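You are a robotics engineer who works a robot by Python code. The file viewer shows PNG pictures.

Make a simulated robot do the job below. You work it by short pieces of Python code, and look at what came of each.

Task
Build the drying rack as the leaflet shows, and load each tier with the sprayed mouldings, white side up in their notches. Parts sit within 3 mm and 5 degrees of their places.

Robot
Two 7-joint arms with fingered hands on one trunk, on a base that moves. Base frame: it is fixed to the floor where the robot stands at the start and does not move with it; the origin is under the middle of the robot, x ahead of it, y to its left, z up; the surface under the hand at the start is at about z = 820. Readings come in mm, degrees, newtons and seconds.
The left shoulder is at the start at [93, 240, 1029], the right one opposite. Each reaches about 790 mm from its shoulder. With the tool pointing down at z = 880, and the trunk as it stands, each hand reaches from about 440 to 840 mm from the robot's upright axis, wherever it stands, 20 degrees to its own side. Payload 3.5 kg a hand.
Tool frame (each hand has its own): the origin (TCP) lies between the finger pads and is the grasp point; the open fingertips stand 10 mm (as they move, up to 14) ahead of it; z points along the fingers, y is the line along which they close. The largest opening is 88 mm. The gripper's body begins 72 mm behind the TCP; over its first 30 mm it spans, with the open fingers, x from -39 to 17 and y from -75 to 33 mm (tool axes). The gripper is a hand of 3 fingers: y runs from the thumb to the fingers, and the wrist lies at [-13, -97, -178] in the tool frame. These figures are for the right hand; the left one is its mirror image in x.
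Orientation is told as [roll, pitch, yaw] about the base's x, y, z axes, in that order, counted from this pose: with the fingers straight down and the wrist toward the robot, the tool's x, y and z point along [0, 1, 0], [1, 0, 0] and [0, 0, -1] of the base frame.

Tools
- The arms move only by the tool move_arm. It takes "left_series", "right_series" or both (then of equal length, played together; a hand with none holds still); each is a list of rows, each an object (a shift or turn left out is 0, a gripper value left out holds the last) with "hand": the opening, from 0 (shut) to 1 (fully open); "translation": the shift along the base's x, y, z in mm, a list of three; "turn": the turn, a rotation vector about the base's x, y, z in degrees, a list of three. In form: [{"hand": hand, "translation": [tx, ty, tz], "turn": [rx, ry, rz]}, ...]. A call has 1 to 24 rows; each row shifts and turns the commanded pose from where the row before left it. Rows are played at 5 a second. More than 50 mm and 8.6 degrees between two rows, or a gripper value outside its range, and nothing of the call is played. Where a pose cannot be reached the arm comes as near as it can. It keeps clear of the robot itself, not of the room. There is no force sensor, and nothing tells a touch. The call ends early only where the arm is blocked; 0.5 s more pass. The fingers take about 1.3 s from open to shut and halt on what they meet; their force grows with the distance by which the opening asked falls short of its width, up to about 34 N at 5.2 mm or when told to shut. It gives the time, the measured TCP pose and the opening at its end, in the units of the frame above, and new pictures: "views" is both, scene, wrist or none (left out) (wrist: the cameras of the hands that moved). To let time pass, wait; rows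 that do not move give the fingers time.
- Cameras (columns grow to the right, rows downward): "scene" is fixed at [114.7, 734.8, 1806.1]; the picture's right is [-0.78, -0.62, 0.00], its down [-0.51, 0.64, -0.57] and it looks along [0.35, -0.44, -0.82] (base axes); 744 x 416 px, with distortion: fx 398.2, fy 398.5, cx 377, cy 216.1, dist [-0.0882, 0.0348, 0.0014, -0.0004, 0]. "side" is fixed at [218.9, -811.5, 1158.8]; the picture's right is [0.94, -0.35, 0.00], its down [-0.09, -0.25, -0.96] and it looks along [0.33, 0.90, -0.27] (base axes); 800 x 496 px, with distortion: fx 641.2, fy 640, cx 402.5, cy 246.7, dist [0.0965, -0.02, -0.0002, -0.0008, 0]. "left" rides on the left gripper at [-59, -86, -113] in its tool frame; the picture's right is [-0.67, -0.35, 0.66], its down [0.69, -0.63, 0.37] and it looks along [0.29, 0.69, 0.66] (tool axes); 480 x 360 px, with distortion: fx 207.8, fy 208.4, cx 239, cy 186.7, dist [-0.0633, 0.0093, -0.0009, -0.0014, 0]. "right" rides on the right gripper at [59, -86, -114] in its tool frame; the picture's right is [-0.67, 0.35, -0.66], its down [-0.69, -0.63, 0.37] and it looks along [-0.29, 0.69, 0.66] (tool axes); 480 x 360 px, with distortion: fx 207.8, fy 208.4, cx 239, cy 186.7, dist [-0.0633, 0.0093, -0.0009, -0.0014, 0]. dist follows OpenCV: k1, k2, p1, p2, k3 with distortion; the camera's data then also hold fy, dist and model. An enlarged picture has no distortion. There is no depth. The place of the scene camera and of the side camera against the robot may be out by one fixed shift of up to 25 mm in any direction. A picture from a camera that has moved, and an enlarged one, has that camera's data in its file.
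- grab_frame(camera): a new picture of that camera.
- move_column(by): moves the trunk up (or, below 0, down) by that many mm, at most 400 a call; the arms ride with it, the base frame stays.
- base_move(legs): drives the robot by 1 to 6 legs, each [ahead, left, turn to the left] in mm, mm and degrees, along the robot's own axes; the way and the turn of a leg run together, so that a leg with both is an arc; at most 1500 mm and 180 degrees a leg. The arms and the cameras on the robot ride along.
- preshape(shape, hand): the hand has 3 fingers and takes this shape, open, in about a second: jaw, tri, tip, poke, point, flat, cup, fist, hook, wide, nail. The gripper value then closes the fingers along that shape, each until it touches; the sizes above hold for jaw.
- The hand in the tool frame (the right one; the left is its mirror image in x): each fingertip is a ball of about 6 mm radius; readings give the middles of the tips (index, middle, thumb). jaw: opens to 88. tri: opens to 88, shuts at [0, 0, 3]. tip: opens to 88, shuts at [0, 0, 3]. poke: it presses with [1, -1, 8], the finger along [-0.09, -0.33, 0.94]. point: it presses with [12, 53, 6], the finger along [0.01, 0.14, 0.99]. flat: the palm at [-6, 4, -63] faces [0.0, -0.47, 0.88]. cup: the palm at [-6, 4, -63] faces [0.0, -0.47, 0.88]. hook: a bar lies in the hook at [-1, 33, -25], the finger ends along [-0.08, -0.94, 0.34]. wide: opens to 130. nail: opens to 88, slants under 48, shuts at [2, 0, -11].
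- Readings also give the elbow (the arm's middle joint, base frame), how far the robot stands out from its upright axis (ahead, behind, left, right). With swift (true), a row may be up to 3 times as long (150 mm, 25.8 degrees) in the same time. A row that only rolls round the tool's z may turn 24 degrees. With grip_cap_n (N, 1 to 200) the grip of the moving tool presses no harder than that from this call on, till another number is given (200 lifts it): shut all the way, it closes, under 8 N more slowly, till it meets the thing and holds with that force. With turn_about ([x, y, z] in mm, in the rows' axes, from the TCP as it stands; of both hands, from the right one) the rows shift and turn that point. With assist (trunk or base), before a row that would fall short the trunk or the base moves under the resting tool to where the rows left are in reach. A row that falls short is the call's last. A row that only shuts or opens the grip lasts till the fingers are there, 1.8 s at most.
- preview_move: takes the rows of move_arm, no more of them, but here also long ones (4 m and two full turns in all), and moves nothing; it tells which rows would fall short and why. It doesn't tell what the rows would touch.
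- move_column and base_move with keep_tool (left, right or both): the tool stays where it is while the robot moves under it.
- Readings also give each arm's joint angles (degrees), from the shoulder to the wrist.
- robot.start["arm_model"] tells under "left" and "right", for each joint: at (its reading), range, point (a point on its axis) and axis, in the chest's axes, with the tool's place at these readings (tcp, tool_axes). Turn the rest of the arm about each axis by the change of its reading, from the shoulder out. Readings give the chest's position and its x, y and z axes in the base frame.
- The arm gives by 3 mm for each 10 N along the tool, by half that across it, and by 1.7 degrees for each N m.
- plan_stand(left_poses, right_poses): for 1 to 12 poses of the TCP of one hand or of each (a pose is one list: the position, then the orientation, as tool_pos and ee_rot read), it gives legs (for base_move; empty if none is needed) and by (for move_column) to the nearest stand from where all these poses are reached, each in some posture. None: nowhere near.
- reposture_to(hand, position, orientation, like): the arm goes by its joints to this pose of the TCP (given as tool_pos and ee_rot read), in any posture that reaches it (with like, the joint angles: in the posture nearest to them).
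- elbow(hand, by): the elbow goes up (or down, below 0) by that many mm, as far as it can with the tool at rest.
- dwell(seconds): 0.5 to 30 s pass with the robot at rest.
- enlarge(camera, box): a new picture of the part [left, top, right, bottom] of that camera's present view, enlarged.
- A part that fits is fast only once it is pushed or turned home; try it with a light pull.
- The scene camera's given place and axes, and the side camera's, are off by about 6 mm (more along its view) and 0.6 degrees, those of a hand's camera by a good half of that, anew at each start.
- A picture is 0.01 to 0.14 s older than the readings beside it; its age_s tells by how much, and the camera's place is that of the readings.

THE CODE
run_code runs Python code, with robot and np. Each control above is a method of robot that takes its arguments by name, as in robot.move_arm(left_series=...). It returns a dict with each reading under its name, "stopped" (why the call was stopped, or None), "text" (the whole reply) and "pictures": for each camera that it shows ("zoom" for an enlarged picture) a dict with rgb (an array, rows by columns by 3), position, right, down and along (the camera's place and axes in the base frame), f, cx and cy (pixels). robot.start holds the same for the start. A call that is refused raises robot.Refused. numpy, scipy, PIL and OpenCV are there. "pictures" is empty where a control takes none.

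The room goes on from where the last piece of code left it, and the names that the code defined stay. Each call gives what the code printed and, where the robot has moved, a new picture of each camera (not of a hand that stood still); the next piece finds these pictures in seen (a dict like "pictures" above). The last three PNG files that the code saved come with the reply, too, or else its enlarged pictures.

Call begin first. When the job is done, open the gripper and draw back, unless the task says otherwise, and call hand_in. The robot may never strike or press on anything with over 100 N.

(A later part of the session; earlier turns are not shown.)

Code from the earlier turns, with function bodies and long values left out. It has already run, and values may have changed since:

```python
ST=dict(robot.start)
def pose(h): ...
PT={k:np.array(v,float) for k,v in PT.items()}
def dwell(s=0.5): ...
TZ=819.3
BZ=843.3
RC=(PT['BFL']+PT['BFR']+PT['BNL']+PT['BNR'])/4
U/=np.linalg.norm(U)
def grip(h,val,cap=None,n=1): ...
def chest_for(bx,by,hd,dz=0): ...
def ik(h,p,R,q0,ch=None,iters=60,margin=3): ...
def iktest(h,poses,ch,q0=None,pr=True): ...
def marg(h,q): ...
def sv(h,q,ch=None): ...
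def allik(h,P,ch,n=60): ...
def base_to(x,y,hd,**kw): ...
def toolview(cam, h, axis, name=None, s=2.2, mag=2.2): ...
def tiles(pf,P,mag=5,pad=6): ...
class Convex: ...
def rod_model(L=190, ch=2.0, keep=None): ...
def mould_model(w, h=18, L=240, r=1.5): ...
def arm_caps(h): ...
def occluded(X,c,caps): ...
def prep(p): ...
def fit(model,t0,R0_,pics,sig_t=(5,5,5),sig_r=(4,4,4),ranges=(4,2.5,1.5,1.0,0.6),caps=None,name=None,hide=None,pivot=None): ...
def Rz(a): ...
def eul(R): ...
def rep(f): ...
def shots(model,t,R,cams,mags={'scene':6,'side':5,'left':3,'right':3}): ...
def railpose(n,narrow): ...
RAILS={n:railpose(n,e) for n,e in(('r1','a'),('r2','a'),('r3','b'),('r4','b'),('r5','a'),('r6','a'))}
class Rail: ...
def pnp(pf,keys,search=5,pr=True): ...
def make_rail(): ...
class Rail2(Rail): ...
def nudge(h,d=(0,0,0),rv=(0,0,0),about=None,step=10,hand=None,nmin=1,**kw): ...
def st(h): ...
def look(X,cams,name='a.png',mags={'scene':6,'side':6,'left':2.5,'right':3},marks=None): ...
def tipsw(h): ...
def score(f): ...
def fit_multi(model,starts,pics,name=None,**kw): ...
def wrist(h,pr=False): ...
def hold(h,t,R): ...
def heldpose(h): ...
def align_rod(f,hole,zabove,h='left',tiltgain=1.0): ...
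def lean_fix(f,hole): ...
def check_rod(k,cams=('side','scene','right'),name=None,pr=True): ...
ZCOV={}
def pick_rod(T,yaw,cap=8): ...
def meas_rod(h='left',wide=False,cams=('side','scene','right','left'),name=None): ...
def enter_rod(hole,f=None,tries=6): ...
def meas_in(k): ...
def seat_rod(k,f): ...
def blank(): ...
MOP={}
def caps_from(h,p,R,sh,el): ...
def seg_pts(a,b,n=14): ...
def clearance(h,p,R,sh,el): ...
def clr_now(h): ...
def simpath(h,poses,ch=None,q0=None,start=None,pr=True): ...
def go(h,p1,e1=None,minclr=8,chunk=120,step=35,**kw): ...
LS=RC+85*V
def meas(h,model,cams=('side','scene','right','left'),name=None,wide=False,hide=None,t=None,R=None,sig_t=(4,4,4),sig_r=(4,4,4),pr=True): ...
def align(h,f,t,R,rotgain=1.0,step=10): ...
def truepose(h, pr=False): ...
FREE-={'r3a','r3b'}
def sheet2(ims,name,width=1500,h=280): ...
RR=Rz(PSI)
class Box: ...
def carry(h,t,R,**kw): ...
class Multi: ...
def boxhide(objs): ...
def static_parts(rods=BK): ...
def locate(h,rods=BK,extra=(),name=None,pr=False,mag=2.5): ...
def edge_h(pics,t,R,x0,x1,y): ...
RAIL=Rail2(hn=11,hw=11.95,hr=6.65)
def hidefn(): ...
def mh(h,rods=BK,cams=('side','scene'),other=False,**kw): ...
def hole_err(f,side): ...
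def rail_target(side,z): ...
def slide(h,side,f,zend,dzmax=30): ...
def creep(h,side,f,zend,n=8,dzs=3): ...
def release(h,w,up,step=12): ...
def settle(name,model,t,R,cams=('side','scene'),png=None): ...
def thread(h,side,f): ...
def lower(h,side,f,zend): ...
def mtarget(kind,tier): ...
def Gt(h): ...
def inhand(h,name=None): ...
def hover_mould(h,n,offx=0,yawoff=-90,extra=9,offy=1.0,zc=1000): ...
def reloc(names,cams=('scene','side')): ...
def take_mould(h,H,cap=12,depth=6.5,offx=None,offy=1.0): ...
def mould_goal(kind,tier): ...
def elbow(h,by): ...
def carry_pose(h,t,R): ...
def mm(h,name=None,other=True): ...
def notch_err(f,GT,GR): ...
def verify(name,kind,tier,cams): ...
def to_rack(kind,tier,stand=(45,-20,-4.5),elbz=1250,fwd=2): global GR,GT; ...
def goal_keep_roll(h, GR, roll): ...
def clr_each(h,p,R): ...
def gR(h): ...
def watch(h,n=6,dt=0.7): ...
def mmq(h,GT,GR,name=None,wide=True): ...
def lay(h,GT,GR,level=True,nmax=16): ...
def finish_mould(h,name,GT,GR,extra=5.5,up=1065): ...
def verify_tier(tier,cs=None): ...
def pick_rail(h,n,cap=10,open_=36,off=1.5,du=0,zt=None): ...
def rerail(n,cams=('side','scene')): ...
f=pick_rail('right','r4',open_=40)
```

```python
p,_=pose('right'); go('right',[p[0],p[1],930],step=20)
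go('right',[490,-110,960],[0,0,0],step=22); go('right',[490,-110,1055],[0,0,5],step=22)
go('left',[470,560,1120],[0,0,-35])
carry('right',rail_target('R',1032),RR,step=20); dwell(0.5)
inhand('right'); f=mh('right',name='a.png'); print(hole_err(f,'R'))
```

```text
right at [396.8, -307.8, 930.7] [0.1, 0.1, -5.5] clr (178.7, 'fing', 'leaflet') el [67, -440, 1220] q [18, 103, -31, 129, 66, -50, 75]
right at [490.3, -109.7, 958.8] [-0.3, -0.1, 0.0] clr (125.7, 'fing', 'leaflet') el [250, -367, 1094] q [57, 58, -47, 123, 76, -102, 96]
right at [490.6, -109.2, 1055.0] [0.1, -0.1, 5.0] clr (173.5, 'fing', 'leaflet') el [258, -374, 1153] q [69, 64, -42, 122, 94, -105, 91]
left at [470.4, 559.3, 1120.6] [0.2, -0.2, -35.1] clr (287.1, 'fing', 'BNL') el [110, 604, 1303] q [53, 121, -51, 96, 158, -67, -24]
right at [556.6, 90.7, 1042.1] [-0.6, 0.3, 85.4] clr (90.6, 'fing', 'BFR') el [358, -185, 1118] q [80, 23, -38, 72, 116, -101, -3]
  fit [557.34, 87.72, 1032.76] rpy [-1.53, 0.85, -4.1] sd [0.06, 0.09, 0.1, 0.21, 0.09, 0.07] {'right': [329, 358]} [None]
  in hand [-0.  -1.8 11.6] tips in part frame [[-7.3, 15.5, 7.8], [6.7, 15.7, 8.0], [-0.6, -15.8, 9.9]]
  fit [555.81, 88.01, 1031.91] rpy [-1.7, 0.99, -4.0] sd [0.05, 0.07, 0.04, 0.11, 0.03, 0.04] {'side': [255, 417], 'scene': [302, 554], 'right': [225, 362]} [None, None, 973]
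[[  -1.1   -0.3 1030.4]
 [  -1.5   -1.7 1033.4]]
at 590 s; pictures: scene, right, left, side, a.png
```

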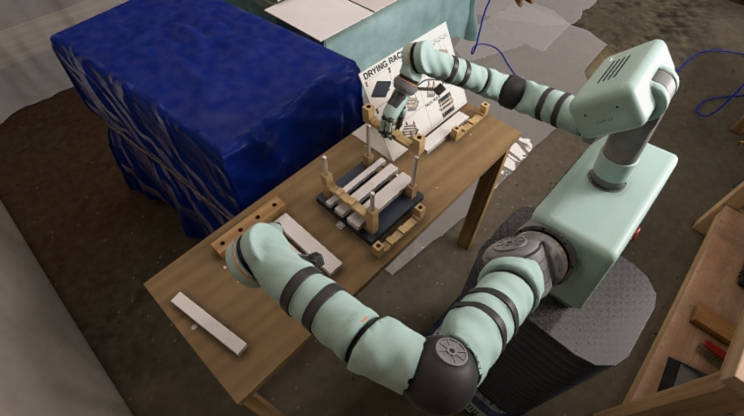

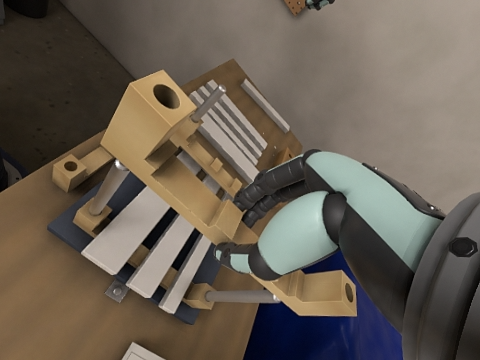

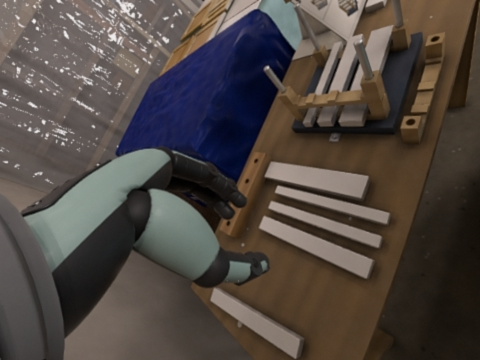

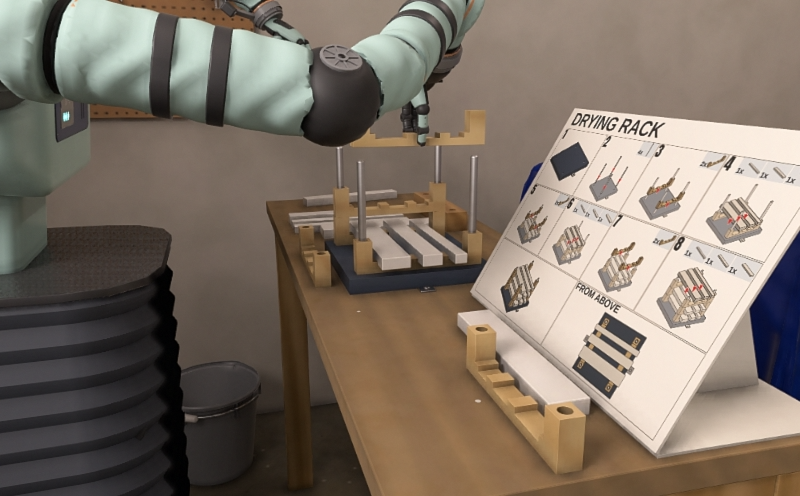

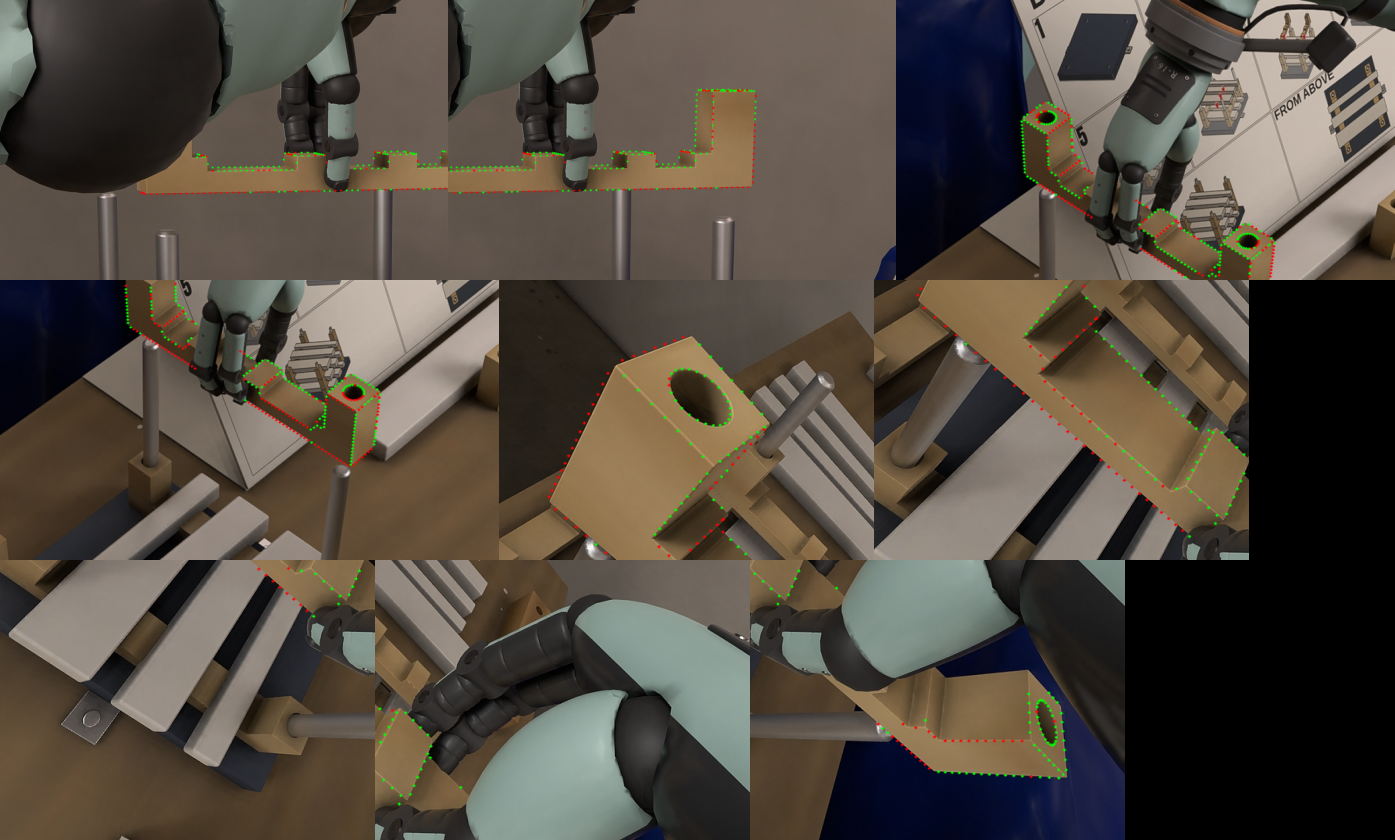

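```python
import inspect
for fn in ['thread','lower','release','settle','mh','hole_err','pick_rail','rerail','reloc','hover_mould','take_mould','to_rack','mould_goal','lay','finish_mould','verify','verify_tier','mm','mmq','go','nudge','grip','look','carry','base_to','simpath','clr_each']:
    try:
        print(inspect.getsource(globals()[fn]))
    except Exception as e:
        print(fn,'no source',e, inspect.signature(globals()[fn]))
st()
```

```text
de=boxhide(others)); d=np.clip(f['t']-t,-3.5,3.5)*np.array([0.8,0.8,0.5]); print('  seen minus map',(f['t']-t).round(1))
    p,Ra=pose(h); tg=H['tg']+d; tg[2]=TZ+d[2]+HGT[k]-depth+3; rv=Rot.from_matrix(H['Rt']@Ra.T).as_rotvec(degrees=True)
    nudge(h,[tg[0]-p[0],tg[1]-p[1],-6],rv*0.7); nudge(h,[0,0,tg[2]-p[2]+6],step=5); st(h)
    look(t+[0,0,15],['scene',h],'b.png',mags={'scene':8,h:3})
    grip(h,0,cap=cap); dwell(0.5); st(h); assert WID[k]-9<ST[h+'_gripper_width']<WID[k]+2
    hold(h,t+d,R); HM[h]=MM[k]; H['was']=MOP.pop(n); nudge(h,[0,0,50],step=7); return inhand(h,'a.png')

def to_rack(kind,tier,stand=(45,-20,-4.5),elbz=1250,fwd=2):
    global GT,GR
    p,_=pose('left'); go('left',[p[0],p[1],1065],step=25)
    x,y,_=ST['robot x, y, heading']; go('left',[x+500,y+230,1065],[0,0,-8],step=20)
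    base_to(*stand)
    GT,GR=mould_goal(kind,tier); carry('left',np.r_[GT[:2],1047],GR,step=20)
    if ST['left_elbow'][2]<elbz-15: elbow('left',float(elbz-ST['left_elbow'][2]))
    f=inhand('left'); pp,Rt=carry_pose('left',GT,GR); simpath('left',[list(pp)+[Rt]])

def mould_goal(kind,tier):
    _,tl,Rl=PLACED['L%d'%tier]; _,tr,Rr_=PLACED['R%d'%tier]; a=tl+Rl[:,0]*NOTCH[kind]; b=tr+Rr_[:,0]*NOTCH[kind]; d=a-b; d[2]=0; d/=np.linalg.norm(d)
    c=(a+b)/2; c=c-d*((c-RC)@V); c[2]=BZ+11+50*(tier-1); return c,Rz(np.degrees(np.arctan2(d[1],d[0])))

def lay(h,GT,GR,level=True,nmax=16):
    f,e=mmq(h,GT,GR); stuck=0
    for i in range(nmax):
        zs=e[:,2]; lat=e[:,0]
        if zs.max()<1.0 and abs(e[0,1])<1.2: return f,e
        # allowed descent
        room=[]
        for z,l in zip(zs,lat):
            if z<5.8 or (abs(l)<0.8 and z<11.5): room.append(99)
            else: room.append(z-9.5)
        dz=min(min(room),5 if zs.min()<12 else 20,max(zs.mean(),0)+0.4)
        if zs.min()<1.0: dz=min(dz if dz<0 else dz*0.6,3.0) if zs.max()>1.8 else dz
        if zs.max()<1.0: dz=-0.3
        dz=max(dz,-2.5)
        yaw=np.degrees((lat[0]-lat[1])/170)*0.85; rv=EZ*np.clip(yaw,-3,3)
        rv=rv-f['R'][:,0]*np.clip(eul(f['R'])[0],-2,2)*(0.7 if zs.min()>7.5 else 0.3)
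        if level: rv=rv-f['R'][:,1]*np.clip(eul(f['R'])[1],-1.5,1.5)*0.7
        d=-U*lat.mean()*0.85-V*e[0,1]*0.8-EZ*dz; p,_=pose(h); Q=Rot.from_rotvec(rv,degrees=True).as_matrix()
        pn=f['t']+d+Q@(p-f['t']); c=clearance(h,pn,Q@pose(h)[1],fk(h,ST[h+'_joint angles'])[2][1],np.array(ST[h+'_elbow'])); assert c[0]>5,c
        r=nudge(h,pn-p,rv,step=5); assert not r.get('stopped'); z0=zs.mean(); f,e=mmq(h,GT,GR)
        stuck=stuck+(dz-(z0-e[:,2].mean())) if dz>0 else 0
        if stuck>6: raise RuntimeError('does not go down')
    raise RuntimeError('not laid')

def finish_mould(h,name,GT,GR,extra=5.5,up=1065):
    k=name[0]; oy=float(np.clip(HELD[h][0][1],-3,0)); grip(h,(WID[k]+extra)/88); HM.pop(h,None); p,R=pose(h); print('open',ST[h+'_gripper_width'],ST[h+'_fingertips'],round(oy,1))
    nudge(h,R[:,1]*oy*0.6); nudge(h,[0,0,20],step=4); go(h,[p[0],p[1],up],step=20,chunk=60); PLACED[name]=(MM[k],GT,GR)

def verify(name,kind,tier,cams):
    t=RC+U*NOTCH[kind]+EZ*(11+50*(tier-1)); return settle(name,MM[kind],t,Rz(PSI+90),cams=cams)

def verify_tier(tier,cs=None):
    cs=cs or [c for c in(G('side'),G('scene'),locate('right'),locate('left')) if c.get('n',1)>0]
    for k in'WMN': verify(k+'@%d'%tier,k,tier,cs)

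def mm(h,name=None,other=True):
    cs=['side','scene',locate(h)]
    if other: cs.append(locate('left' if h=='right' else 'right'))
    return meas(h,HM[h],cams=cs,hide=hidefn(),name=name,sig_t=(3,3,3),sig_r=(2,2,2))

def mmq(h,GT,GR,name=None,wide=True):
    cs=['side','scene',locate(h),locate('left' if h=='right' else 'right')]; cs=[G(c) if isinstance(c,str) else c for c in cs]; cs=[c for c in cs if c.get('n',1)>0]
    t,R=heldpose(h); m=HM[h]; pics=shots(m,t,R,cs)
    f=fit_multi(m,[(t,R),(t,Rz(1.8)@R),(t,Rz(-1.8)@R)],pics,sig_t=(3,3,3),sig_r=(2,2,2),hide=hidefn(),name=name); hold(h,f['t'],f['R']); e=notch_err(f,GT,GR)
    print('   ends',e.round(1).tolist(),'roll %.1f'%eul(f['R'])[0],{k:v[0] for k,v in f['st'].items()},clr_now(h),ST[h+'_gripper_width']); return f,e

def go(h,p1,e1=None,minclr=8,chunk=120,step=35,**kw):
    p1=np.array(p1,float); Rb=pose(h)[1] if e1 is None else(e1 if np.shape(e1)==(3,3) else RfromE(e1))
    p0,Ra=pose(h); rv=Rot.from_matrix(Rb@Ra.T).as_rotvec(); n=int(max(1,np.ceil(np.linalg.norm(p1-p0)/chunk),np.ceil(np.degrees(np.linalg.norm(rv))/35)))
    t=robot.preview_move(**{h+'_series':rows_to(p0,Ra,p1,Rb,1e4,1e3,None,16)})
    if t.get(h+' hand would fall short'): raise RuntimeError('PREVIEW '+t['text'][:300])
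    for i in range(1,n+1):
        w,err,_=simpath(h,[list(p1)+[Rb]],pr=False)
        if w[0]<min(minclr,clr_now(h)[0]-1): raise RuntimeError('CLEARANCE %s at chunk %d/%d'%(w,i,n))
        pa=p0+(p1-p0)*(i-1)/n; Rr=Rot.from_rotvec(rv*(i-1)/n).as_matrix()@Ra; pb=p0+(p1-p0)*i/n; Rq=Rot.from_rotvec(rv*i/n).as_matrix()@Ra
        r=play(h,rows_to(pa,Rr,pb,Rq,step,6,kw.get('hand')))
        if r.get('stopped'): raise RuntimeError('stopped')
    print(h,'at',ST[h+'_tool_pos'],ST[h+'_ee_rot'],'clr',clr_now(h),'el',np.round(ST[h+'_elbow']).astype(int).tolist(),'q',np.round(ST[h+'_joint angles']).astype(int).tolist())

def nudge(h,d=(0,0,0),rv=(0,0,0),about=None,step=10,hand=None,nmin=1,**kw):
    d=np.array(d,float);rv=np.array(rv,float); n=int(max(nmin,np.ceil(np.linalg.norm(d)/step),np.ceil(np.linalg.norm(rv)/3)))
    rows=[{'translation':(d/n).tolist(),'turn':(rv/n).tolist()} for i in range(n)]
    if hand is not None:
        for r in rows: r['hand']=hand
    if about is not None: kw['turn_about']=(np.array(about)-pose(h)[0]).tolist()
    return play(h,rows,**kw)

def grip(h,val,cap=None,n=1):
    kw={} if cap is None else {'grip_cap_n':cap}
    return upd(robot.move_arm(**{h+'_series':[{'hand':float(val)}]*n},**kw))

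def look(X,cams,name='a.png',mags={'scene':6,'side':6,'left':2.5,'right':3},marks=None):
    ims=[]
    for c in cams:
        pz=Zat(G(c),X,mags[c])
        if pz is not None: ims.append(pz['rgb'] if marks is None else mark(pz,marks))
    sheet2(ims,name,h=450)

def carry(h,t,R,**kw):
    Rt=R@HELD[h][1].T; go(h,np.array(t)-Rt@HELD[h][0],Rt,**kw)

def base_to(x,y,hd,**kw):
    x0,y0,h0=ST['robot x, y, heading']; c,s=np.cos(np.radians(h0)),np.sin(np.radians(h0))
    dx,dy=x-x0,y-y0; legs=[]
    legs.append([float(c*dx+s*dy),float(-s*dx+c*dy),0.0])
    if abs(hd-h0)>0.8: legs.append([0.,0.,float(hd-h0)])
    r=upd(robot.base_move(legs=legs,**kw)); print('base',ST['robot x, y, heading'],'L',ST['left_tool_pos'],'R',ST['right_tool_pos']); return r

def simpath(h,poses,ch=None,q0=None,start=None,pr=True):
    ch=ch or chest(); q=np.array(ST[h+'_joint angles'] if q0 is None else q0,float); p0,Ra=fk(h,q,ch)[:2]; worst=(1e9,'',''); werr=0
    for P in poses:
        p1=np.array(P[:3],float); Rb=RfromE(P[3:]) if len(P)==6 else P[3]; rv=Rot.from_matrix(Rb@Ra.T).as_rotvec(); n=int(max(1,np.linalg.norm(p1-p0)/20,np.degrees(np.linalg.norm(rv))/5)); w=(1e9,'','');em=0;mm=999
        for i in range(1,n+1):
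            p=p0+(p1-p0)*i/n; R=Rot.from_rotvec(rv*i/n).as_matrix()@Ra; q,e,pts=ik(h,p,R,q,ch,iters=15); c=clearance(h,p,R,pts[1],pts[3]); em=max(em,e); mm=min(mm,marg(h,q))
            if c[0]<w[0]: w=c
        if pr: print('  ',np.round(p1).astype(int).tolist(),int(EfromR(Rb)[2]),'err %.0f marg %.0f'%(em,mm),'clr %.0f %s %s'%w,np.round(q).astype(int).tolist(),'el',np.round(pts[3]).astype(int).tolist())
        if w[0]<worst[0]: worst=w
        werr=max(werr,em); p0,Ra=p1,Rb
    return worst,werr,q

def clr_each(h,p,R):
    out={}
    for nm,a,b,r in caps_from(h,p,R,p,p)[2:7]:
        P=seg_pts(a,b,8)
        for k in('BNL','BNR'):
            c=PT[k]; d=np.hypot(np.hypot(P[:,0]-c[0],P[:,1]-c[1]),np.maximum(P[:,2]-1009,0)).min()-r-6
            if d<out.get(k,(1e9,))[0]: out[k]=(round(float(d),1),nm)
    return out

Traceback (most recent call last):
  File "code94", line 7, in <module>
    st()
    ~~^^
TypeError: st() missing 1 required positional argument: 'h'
at 590 s; pictures: none, as the robot has not moved
```

```python
st('right'); f=mh('right'); f=thread('right','R',f)
```

```text
right [557.3, 89.6, 1044.4] [-0.7, 0.3, 85.4] w 17.6 tips [[7.2, 13.8, 4.0], [-6.8, 14.1, 4.2], [0.1, -17.4, 1.4]] q [80, 23, -38, 71, 116, -101, -3] el [355.3, -190.2, 1118.0]
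  fit [555.81, 87.92, 1032.01] rpy [-1.74, 0.99, -4.06] sd [0.05, 0.07, 0.04, 0.12, 0.04, 0.04] {'side': [262, 416], 'scene': [342, 555], 'right': [207, 370]} [None, None, 994]
  fit [557.35, 89.09, 1020.61] rpy [-0.25, 0.34, -4.31] sd [0.05, 0.07, 0.04, 0.12, 0.04, 0.04] {'side': [235, 404], 'scene': [312, 553], 'right': [226, 370]} [None, None, 1443]
  fit [557.01, 88.84, 1017.37] rpy [1.12, -2.59, -4.93] sd [0.05, 0.07, 0.04, 0.13, 0.04, 0.04] {'side': [259, 406], 'scene': [292, 537], 'right': [232, 360]} [None, None, 1102]
   holes [[-0.1, -0.9, 1021.4], [-0.1, 0.5, 1013.4]]
  fit [556.72, 88.8, 1017.06] rpy [0.53, -0.91, -4.95] sd [0.05, 0.08, 0.04, 0.13, 0.04, 0.03] {'side': [244, 424], 'scene': [324, 542], 'right': [253, 343]} [None, None, 1202]
   holes [[-0.3, -1.0, 1018.5], [-0.5, 0.5, 1015.7]]
  fit [556.71, 88.53, 1016.4] rpy [-0.28, 0.23, -4.37] sd [0.05, 0.06, 0.04, 0.12, 0.04, 0.04] {'side': [279, 432], 'scene': [305, 542], 'right': [209, 346]} [None, None, 1288]
   holes [[-0.2, -0.4, 1016.0], [-0.6, -0.6, 1016.8]]
  fit [557.75, 88.81, 1007.31] rpy [-0.29, -0.45, -4.55] sd [0.04, 0.07, 0.04, 0.11, 0.03, 0.03] {'side': [245, 433], 'scene': [335, 544], 'right': [239, 343]} [None, None, 841]
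   went 9.1 pitch -0.45
at 595 s; pictures: scene, right, side, 4578_zoom.png, 4579_zoom.png, 4580_zoom.png
```

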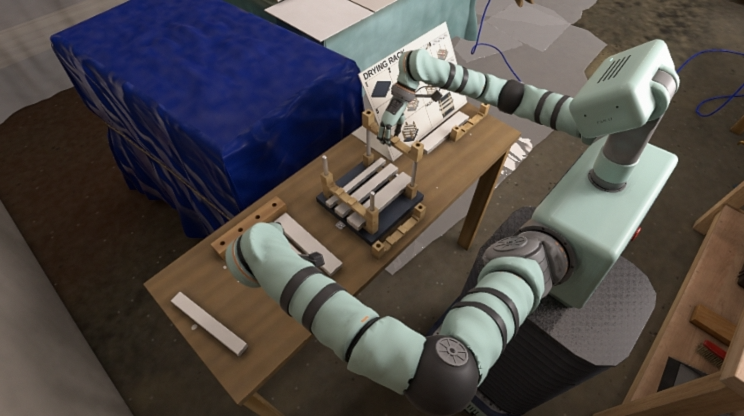

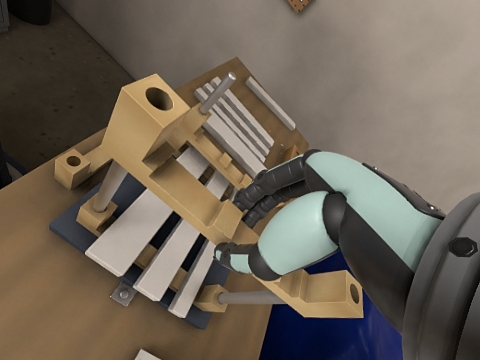

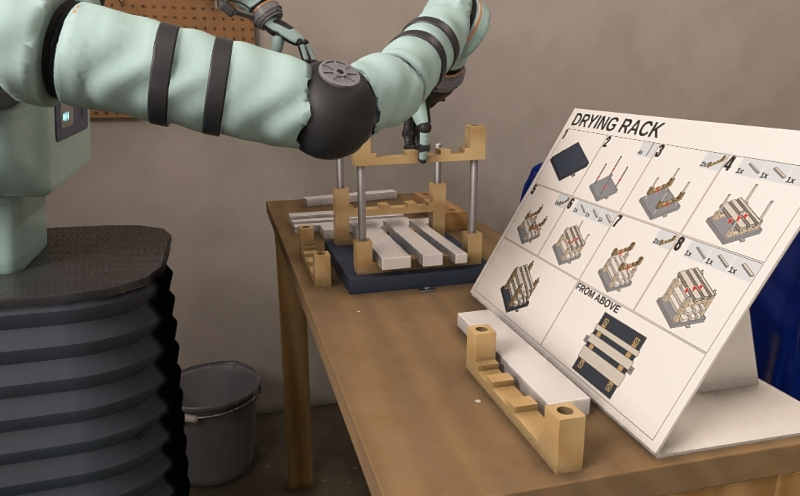

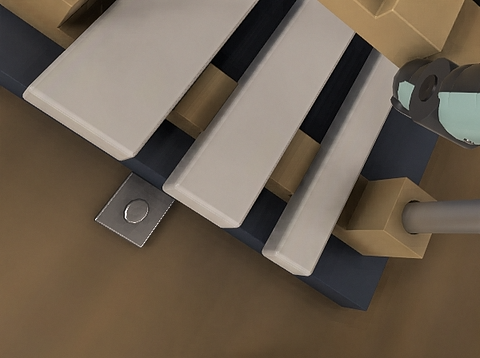

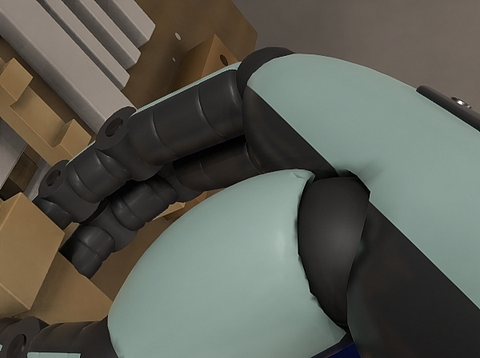

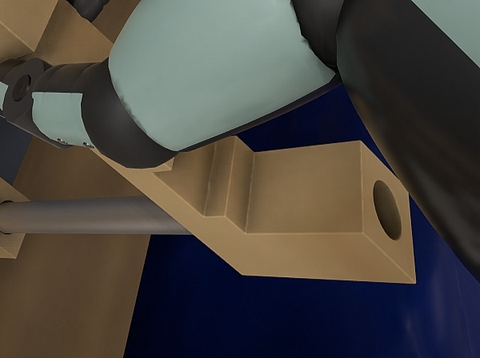

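```python
f=lower('right','R',f,BZ+50); look(rail_target('R',BZ+60),['side','scene','right'],mags={'side':5,'scene':7,'right':1.5})
```

```text
z 985.8 asked 22.0 went 21.5 off [-0.4, -0.3] rpy [-0.37, 0.15, 0.12] (72.4, 'fing', 'BFR') {'side': 267, 'scene': 292, 'right': 209}
   z 964.6 asked 22.0 went 21.2 off [-0.6, -0.5] rpy [-1.18, 1.1, 0.22] (64.7, 'palm', 'BFR') {'side': 315, 'scene': 364, 'right': 171}
   z 949.0 asked 22.0 went 15.6 off [0.5, 0.7] rpy [-0.1, -1.66, -0.06] (58.7, 'palm', 'BFR') {'side': 300, 'scene': 337, 'right': 214}
   wedged, easing
  fit [557.61, 89.4, 950.42] rpy [0.43, -0.24, -4.52] sd [0.05, 0.07, 0.04, 0.12, 0.04, 0.03] {'side': [253, 445], 'scene': [335, 513], 'right': [197, 318]} [None, None, 672]
  fit [557.68, 89.6, 951.22] rpy [0.1, -0.19, -4.48] sd [0.05, 0.07, 0.04, 0.12, 0.04, 0.03] {'side': [250, 449], 'scene': [316, 515], 'right': [189, 318]} [None, None, 766]
   z 929.5 asked 22.0 went 21.7 off [-0.5, -0.4] rpy [-1.17, 0.95, 0.07] (53.9, 'palm', 'BFR') {'side': 309, 'scene': 328, 'right': 176}
   z 907.4 asked 22.0 went 22.1 off [0.5, -0.1] rpy [-0.67, -0.53, -0.28] (53.3, 'palm', 'BFR') {'side': 365, 'scene': 347, 'right': 204}
   z 902.3 asked 4.0 went 5.1 off [0.3, -0.7] rpy [-1.09, 0.13, -0.06] (53.8, 'flange', 'BFR') {'side': 364, 'scene': 356, 'right': 182}
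   z 899.5 asked 4.0 went 2.8 off [-0.2, 0.5] rpy [-0.29, 0.76, -0.13] (52.8, 'flange', 'BFR') {'side': 342, 'scene': 365, 'right': 177}
   z 895.5 asked 4.0 went 4.0 off [-0.1, -0.1] rpy [-0.29, 0.2, -0.26] (53.0, 'flange', 'BFR') {'side': 322, 'scene': 331, 'right': 182}
   z 893.4 asked 2.2 went 2.1 off [-0.3, -0.5] rpy [-0.36, 0.03, 0.07] (53.3, 'flange', 'BFR') {'side': 337, 'scene': 366, 'right': 151}
at 606 s; pictures: scene, right, side, a.png
```

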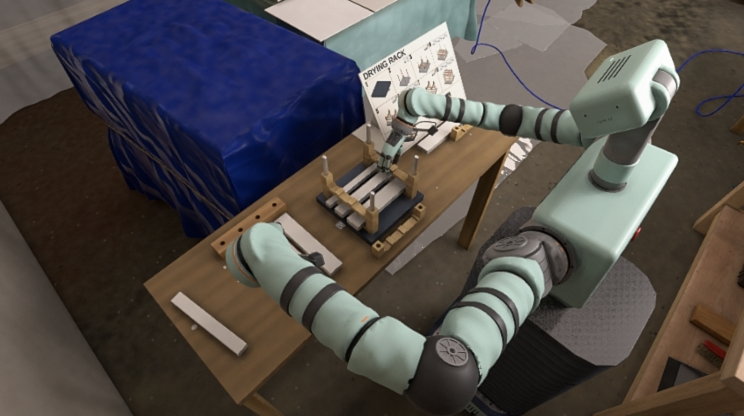

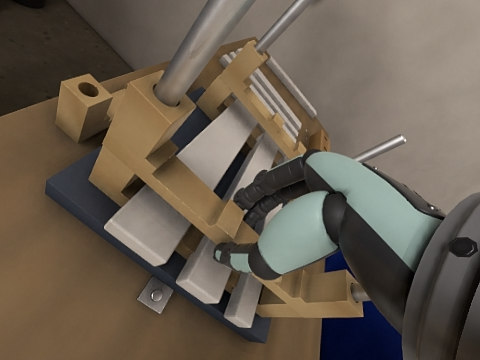

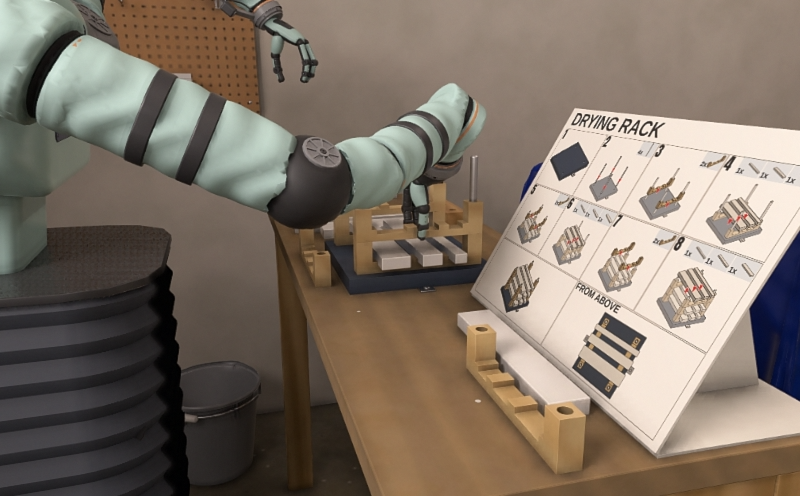

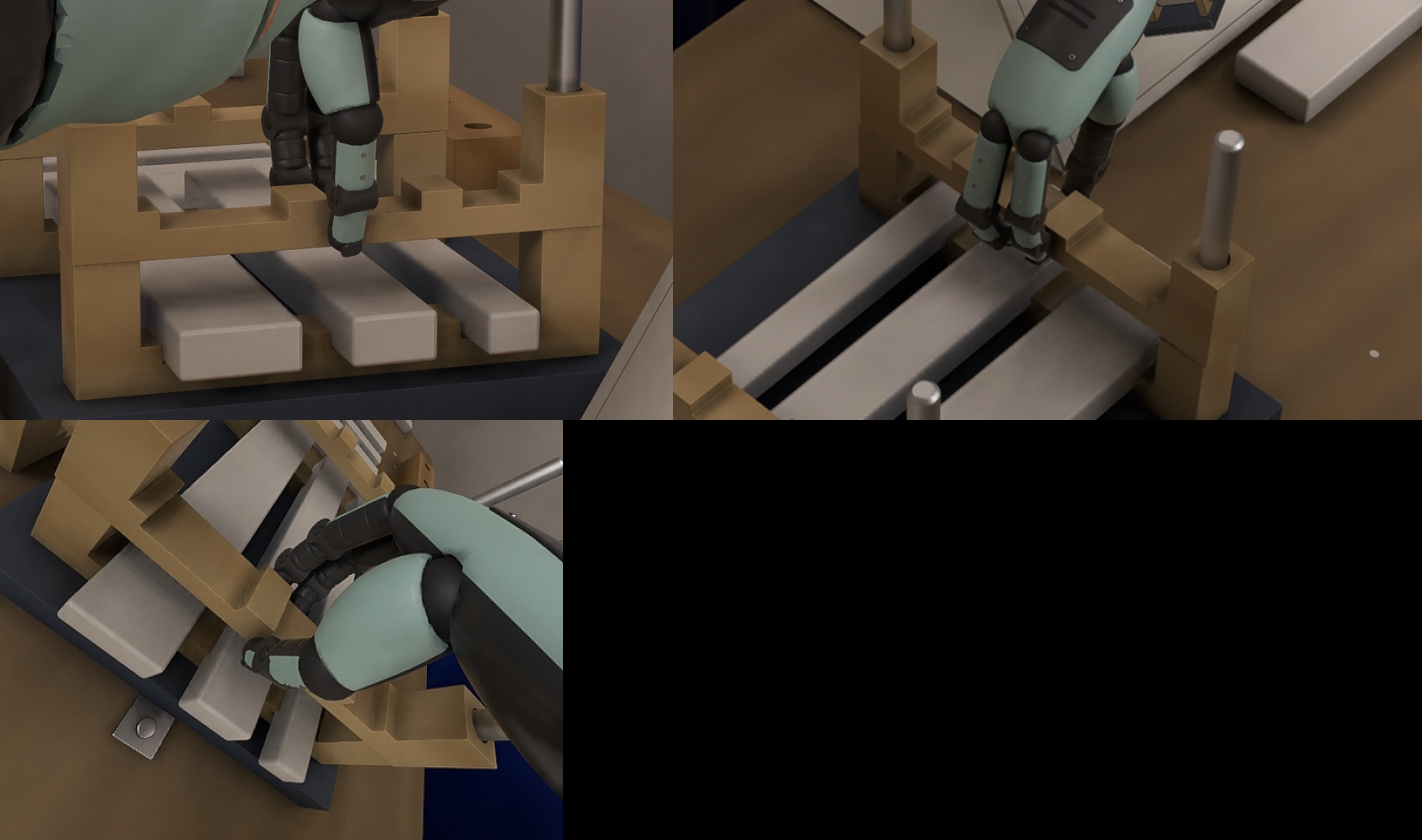

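```python
release('right',38,1070); go('right',[450,-170,1170],[0,0,15]); settle('R2',RAIL,rail_target('R',BZ+50),RR); ZCOV['BFR']=ZCOV['BNR']=BZ+100
for k in('BFR','BNR','BFL','BNL'):
    try: check_rod(k)
    except Exception as e: print(k,e)
reloc(['W1','N1','N2','M2','M3','W3'])
for n in MOP: print(n,MOP[n][0].round(1),eul(MOP[n][1]).round(1), 's,t',((MOP[n][0]-RC)@RR).round(1))
for n in ('r1','r6'): print(n,RAILS[n][0].round(1),eul(RAILS[n][1]).round(1),((RAILS[n][0]-RC)@RR).round(1))
look(np.array([590,480,TZ]),['scene','left'],mags={'scene':4,'left':1.2})
```

```text
right at [557.1, 89.9, 1070.9] [0.2, -2.1, 85.8] clr (108.8, 'fing', 'BFR') el [360, -188, 1134] q [82, 24, -37, 70, 120, -102, -3]
right at [450.3, -169.0, 1169.3] [0.2, 0.2, 14.9] clr (261.8, 'fing', 'leaflet') el [198, -411, 1229] q [76, 82, -32, 120, 120, -102, 70]
  fit [557.02, 88.7, 893.4] rpy [-0.53, 0.02, -4.31] sd [0.05, 0.07, 0.04, 0.14, 0.04, 0.04] {'side': [364, 523], 'scene': [420, 626]} [None, None]
R2 error (fwd,left,up) [-0.07, -0.21, 0.1] deg [-0.53, 0.06, 0.15]
BFR top-hole [-0.04, 0.06, 170.33] foot [0.26, 0.52] {'side': [52, 55], 'scene': [49, 66], 'right': [62, 63]}
BNR top-hole [0.13, 0.14, 170.37] foot [-0.41, -0.31] {'side': [50, 55], 'scene': [59, 70], 'right': [68, 70]}
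BFL top-hole [0.07, 0.23, 169.97] foot [-0.03, -0.15] {'side': [54, 63], 'scene': [54, 70], 'right': [43, 60]}
BNL top-hole [-0.06, 0.22, 170.81] foot [0.01, 0.72] {'side': [63, 66], 'scene': [53, 72]}
W1 [-0.2  0.  -0. ] -4.66 {'scene': [162, 177], 'side': [34, 66]}
N1 [0.1 0.8 0. ] -4.35 {'side': [75, 86]}
N2 [0.  0.4 0. ] -4.45 {'side': [41, 53]}
M2 [ 0.2 -0.   0. ] -4.39 {'side': [53, 54]}
M3 [ 0.2 -0.2  0. ] 5.2 {'scene': [281, 291], 'side': [97, 167]}
W3 [-0.  0. -0.] 85.51 {'scene': [126, 175], 'side': [245, 257]}
W1 [601.4 405.9 819.3] [ 0.  -0.  -4.7] s,t [ 19.5 234.7 -24. ]
N1 [555.9 454.5 819.3] [ 0.   0.  -4.5] s,t [-29.7 279.6 -24. ]
N2 [559.  495.5 819.3] [ 0.   0.  -4.4] s,t [-29.7 320.6 -24. ]
M2 [562.7 542.2 819.3] [ 0.   0.  -4.5] s,t [-29.7 367.5 -24. ]
M3 [631.5 729.5 819.3] [0.  0.  5.2] s,t [ 24.3 559.6 -24. ]
W3 [ 551.1 -215.5  819.3] [ 0.   0.  85.5] s,t [  17.7 -388.8  -24. ]
r1 [421.  217.7 819.3] [ 0.   0.  85.4] [-145.7   33.   -24. ]
r6 [ 501.3 -306.4  819.3] [-0.   0.  85.6] [ -24.9 -483.3  -24.1]
at 615 s; pictures: scene, right, side, a.png
```

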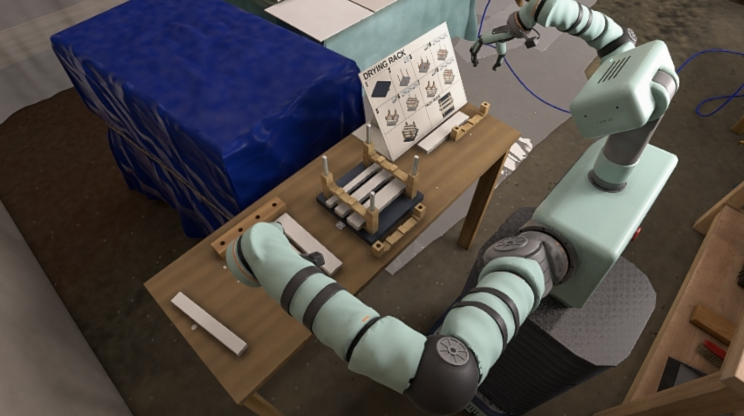

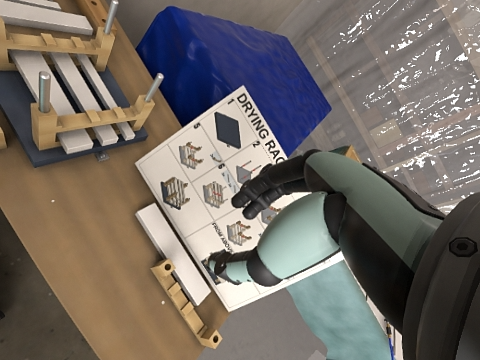

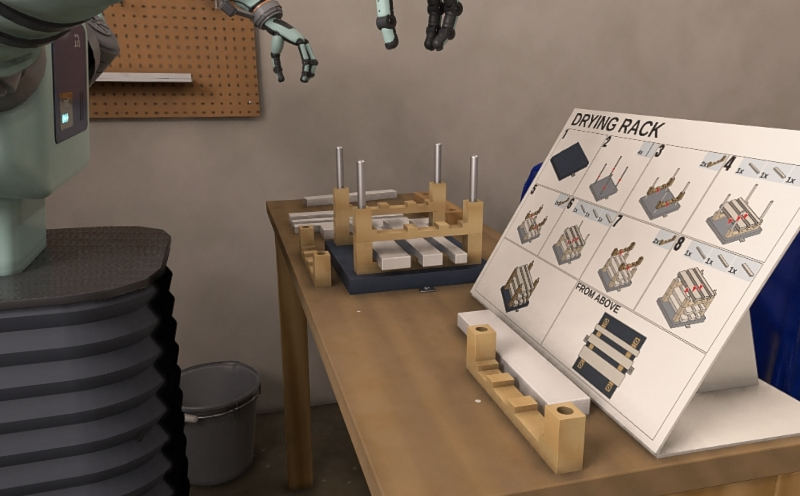

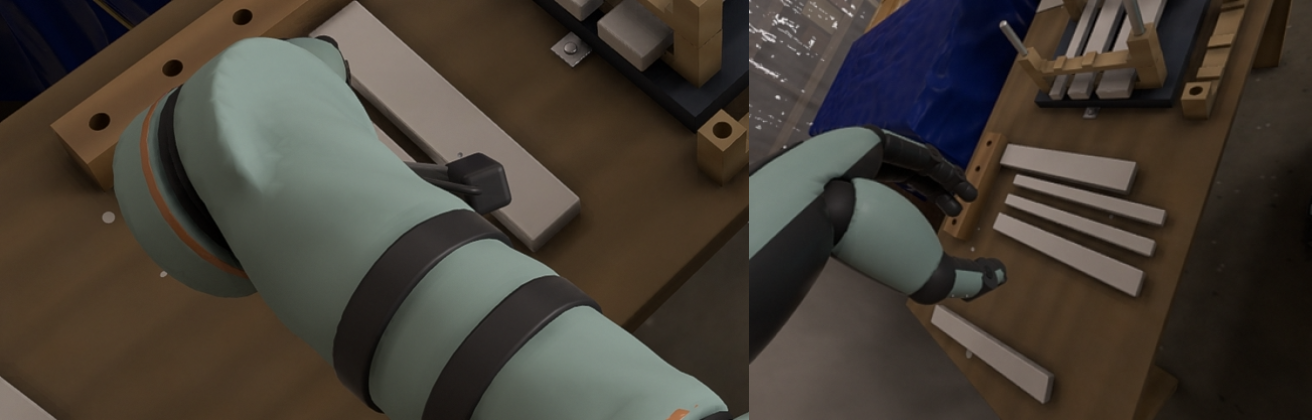

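```python
print({k:((v-RC)@RR).round(0).tolist() for k,v in PT.items() if k[0]!='r'})
st('left')
```

```text
{'BFL': [88.0, 85.0, 0.0], 'BFR': [88.0, -85.0, 0.0], 'BNL': [-88.0, 85.0, -0.0], 'BNR': [-88.0, -85.0, -0.0]}
left [470.4, 559.1, 1121.5] [0.1, -0.3, -35.1] w 36.9 tips [[-7.0, 23.9, 3.6], [6.6, 25.2, 3.4], [0.0, -25.4, 2.4]] q [53, 121, -51, 96, 158, -67, -24] el [106.4, 601.5, 1303.4]
at 615 s; pictures: none, as the robot has not moved
```

```python
t,R=MOP['W1']; pe=t+R[:,0]*97
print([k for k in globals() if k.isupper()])
for stand in[(19,101),(70,120),(95,120),(100,180),(105,250)]:
    ch=chest_for(stand[0],stand[1],-4.7); print(stand)
    simpath('left',[[pe[0],pe[1],1000,0,0,-94.6],[pe[0],pe[1],835,0,0,-94.6],[pe[0],pe[1]-18,900,0,0,-94.6],[t[0],t[1]-18,835,0,0,-94.6]],ch=ch)
look(pe+[0,0,15],['scene','left','side'],mags={'scene':8,'left':5,'side':8})
```

```text
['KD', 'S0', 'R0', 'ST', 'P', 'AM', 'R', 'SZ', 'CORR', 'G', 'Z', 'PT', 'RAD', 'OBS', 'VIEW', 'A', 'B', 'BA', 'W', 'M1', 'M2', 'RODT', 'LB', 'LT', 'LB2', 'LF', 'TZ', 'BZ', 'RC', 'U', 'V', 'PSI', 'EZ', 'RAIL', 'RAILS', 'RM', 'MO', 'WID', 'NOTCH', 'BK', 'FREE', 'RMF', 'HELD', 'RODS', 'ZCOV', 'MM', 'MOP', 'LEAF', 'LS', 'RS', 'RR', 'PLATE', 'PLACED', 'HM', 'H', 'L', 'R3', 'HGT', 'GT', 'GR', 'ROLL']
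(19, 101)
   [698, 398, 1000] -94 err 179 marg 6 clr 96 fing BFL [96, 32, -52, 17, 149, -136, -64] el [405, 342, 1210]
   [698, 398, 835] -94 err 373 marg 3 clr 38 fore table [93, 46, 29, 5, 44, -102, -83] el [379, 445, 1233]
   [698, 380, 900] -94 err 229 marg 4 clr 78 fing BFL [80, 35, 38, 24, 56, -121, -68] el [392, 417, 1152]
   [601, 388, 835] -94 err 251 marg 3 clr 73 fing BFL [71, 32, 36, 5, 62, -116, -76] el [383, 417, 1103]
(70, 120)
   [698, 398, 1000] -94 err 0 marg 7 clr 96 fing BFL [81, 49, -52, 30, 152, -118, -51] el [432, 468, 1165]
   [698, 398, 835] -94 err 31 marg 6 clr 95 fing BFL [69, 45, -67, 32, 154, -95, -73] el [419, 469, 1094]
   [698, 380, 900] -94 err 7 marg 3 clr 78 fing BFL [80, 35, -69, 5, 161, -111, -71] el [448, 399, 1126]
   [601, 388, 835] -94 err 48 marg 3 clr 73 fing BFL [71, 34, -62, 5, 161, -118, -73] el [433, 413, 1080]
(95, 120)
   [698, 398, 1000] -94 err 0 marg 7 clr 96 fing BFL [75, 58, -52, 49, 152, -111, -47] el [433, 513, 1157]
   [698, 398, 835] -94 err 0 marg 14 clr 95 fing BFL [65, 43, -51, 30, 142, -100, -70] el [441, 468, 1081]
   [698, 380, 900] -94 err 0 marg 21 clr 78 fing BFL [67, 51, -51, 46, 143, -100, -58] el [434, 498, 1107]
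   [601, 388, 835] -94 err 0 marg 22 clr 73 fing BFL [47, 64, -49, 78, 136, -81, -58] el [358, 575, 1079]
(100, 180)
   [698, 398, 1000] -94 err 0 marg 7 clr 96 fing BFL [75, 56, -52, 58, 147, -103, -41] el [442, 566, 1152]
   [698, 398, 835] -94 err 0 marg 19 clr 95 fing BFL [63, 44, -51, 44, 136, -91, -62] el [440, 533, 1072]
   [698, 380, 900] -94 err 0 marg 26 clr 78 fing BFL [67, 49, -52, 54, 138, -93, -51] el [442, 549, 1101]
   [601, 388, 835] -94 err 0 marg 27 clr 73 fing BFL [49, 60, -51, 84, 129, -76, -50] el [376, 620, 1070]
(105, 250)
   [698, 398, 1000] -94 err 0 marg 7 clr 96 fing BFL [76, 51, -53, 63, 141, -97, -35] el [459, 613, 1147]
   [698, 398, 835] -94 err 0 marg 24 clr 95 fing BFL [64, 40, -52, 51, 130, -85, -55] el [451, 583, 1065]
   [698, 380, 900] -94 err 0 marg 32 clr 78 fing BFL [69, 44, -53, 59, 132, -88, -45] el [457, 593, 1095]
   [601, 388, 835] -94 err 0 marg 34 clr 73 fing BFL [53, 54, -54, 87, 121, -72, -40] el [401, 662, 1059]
at 615 s; pictures: a.png
```

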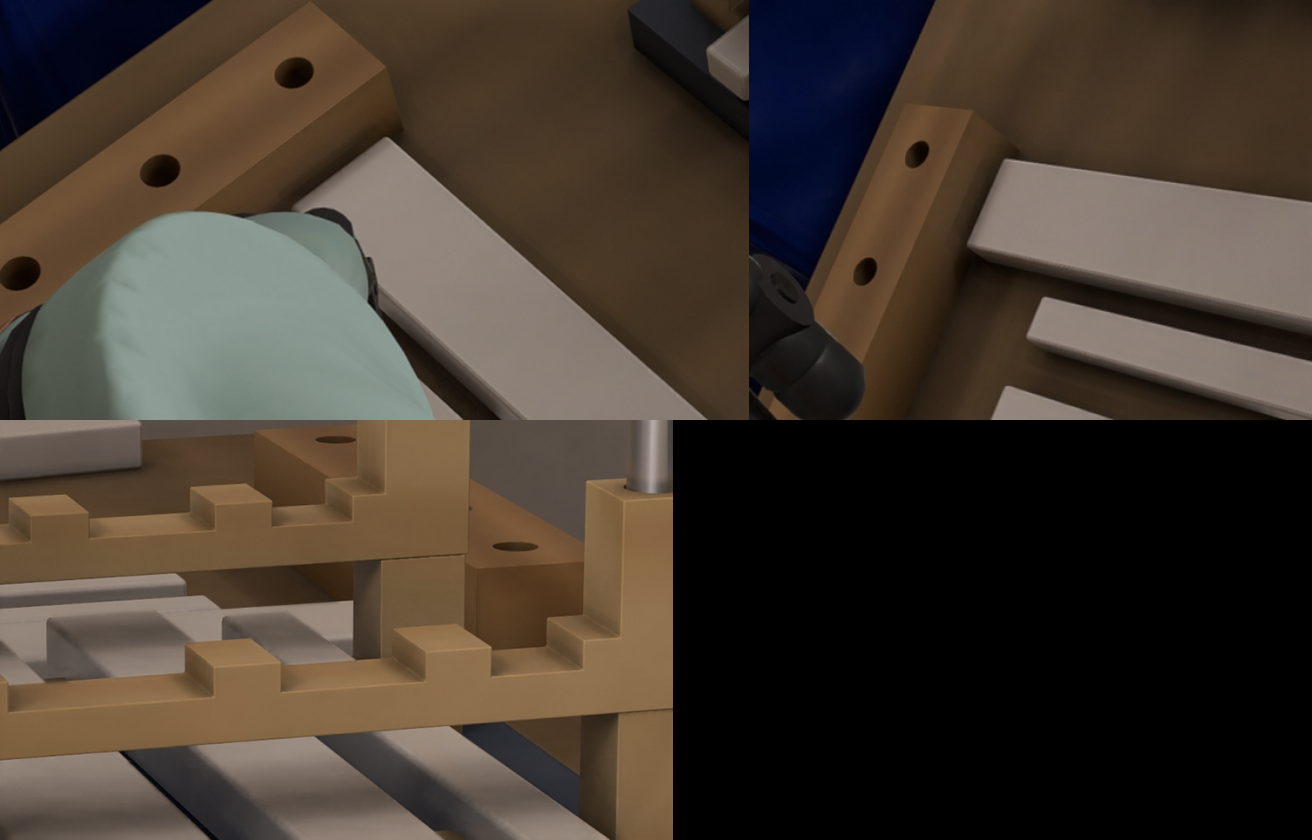

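```python
base_to(105,250,-4.7)
H=hover_mould('left','W1',offx=92); look(MOP['W1'][0]+U*92+[0,0,15],['scene','left'],'b.png',mags={'scene':8,'left':2.5})
```

```text
base [102.9, 252.0, -5.0] L [556.3, 711.0, 1121.3] R [536.3, -16.9, 1169.7]
left at [692.1, 396.5, 1080.9] [0.2, -0.1, -94.7] clr (130.1, 'fing', 'BFL') el [461, 619, 1182] q [82, 54, -48, 66, 147, -106, -24]
left at [694.4, 398.0, 860.0] [0.0, -0.2, -94.8] clr (93.4, 'fing', 'BFL') el [446, 603, 1068] q [62, 43, -48, 59, 128, -88, -48]
  fit [603.63, 406.68, 820.15] rpy [-0.01, -0.02, -4.64] sd [0.32, 0.16, 0.22, 0.2, 0.15, 0.11] {'left': [201, 201]} [None]
  seen minus map [2.2 0.8 0.8] pnp minus reading [0. 0. 0.]
at 625 s; pictures: scene, right, left, side, a.png, b.png
```

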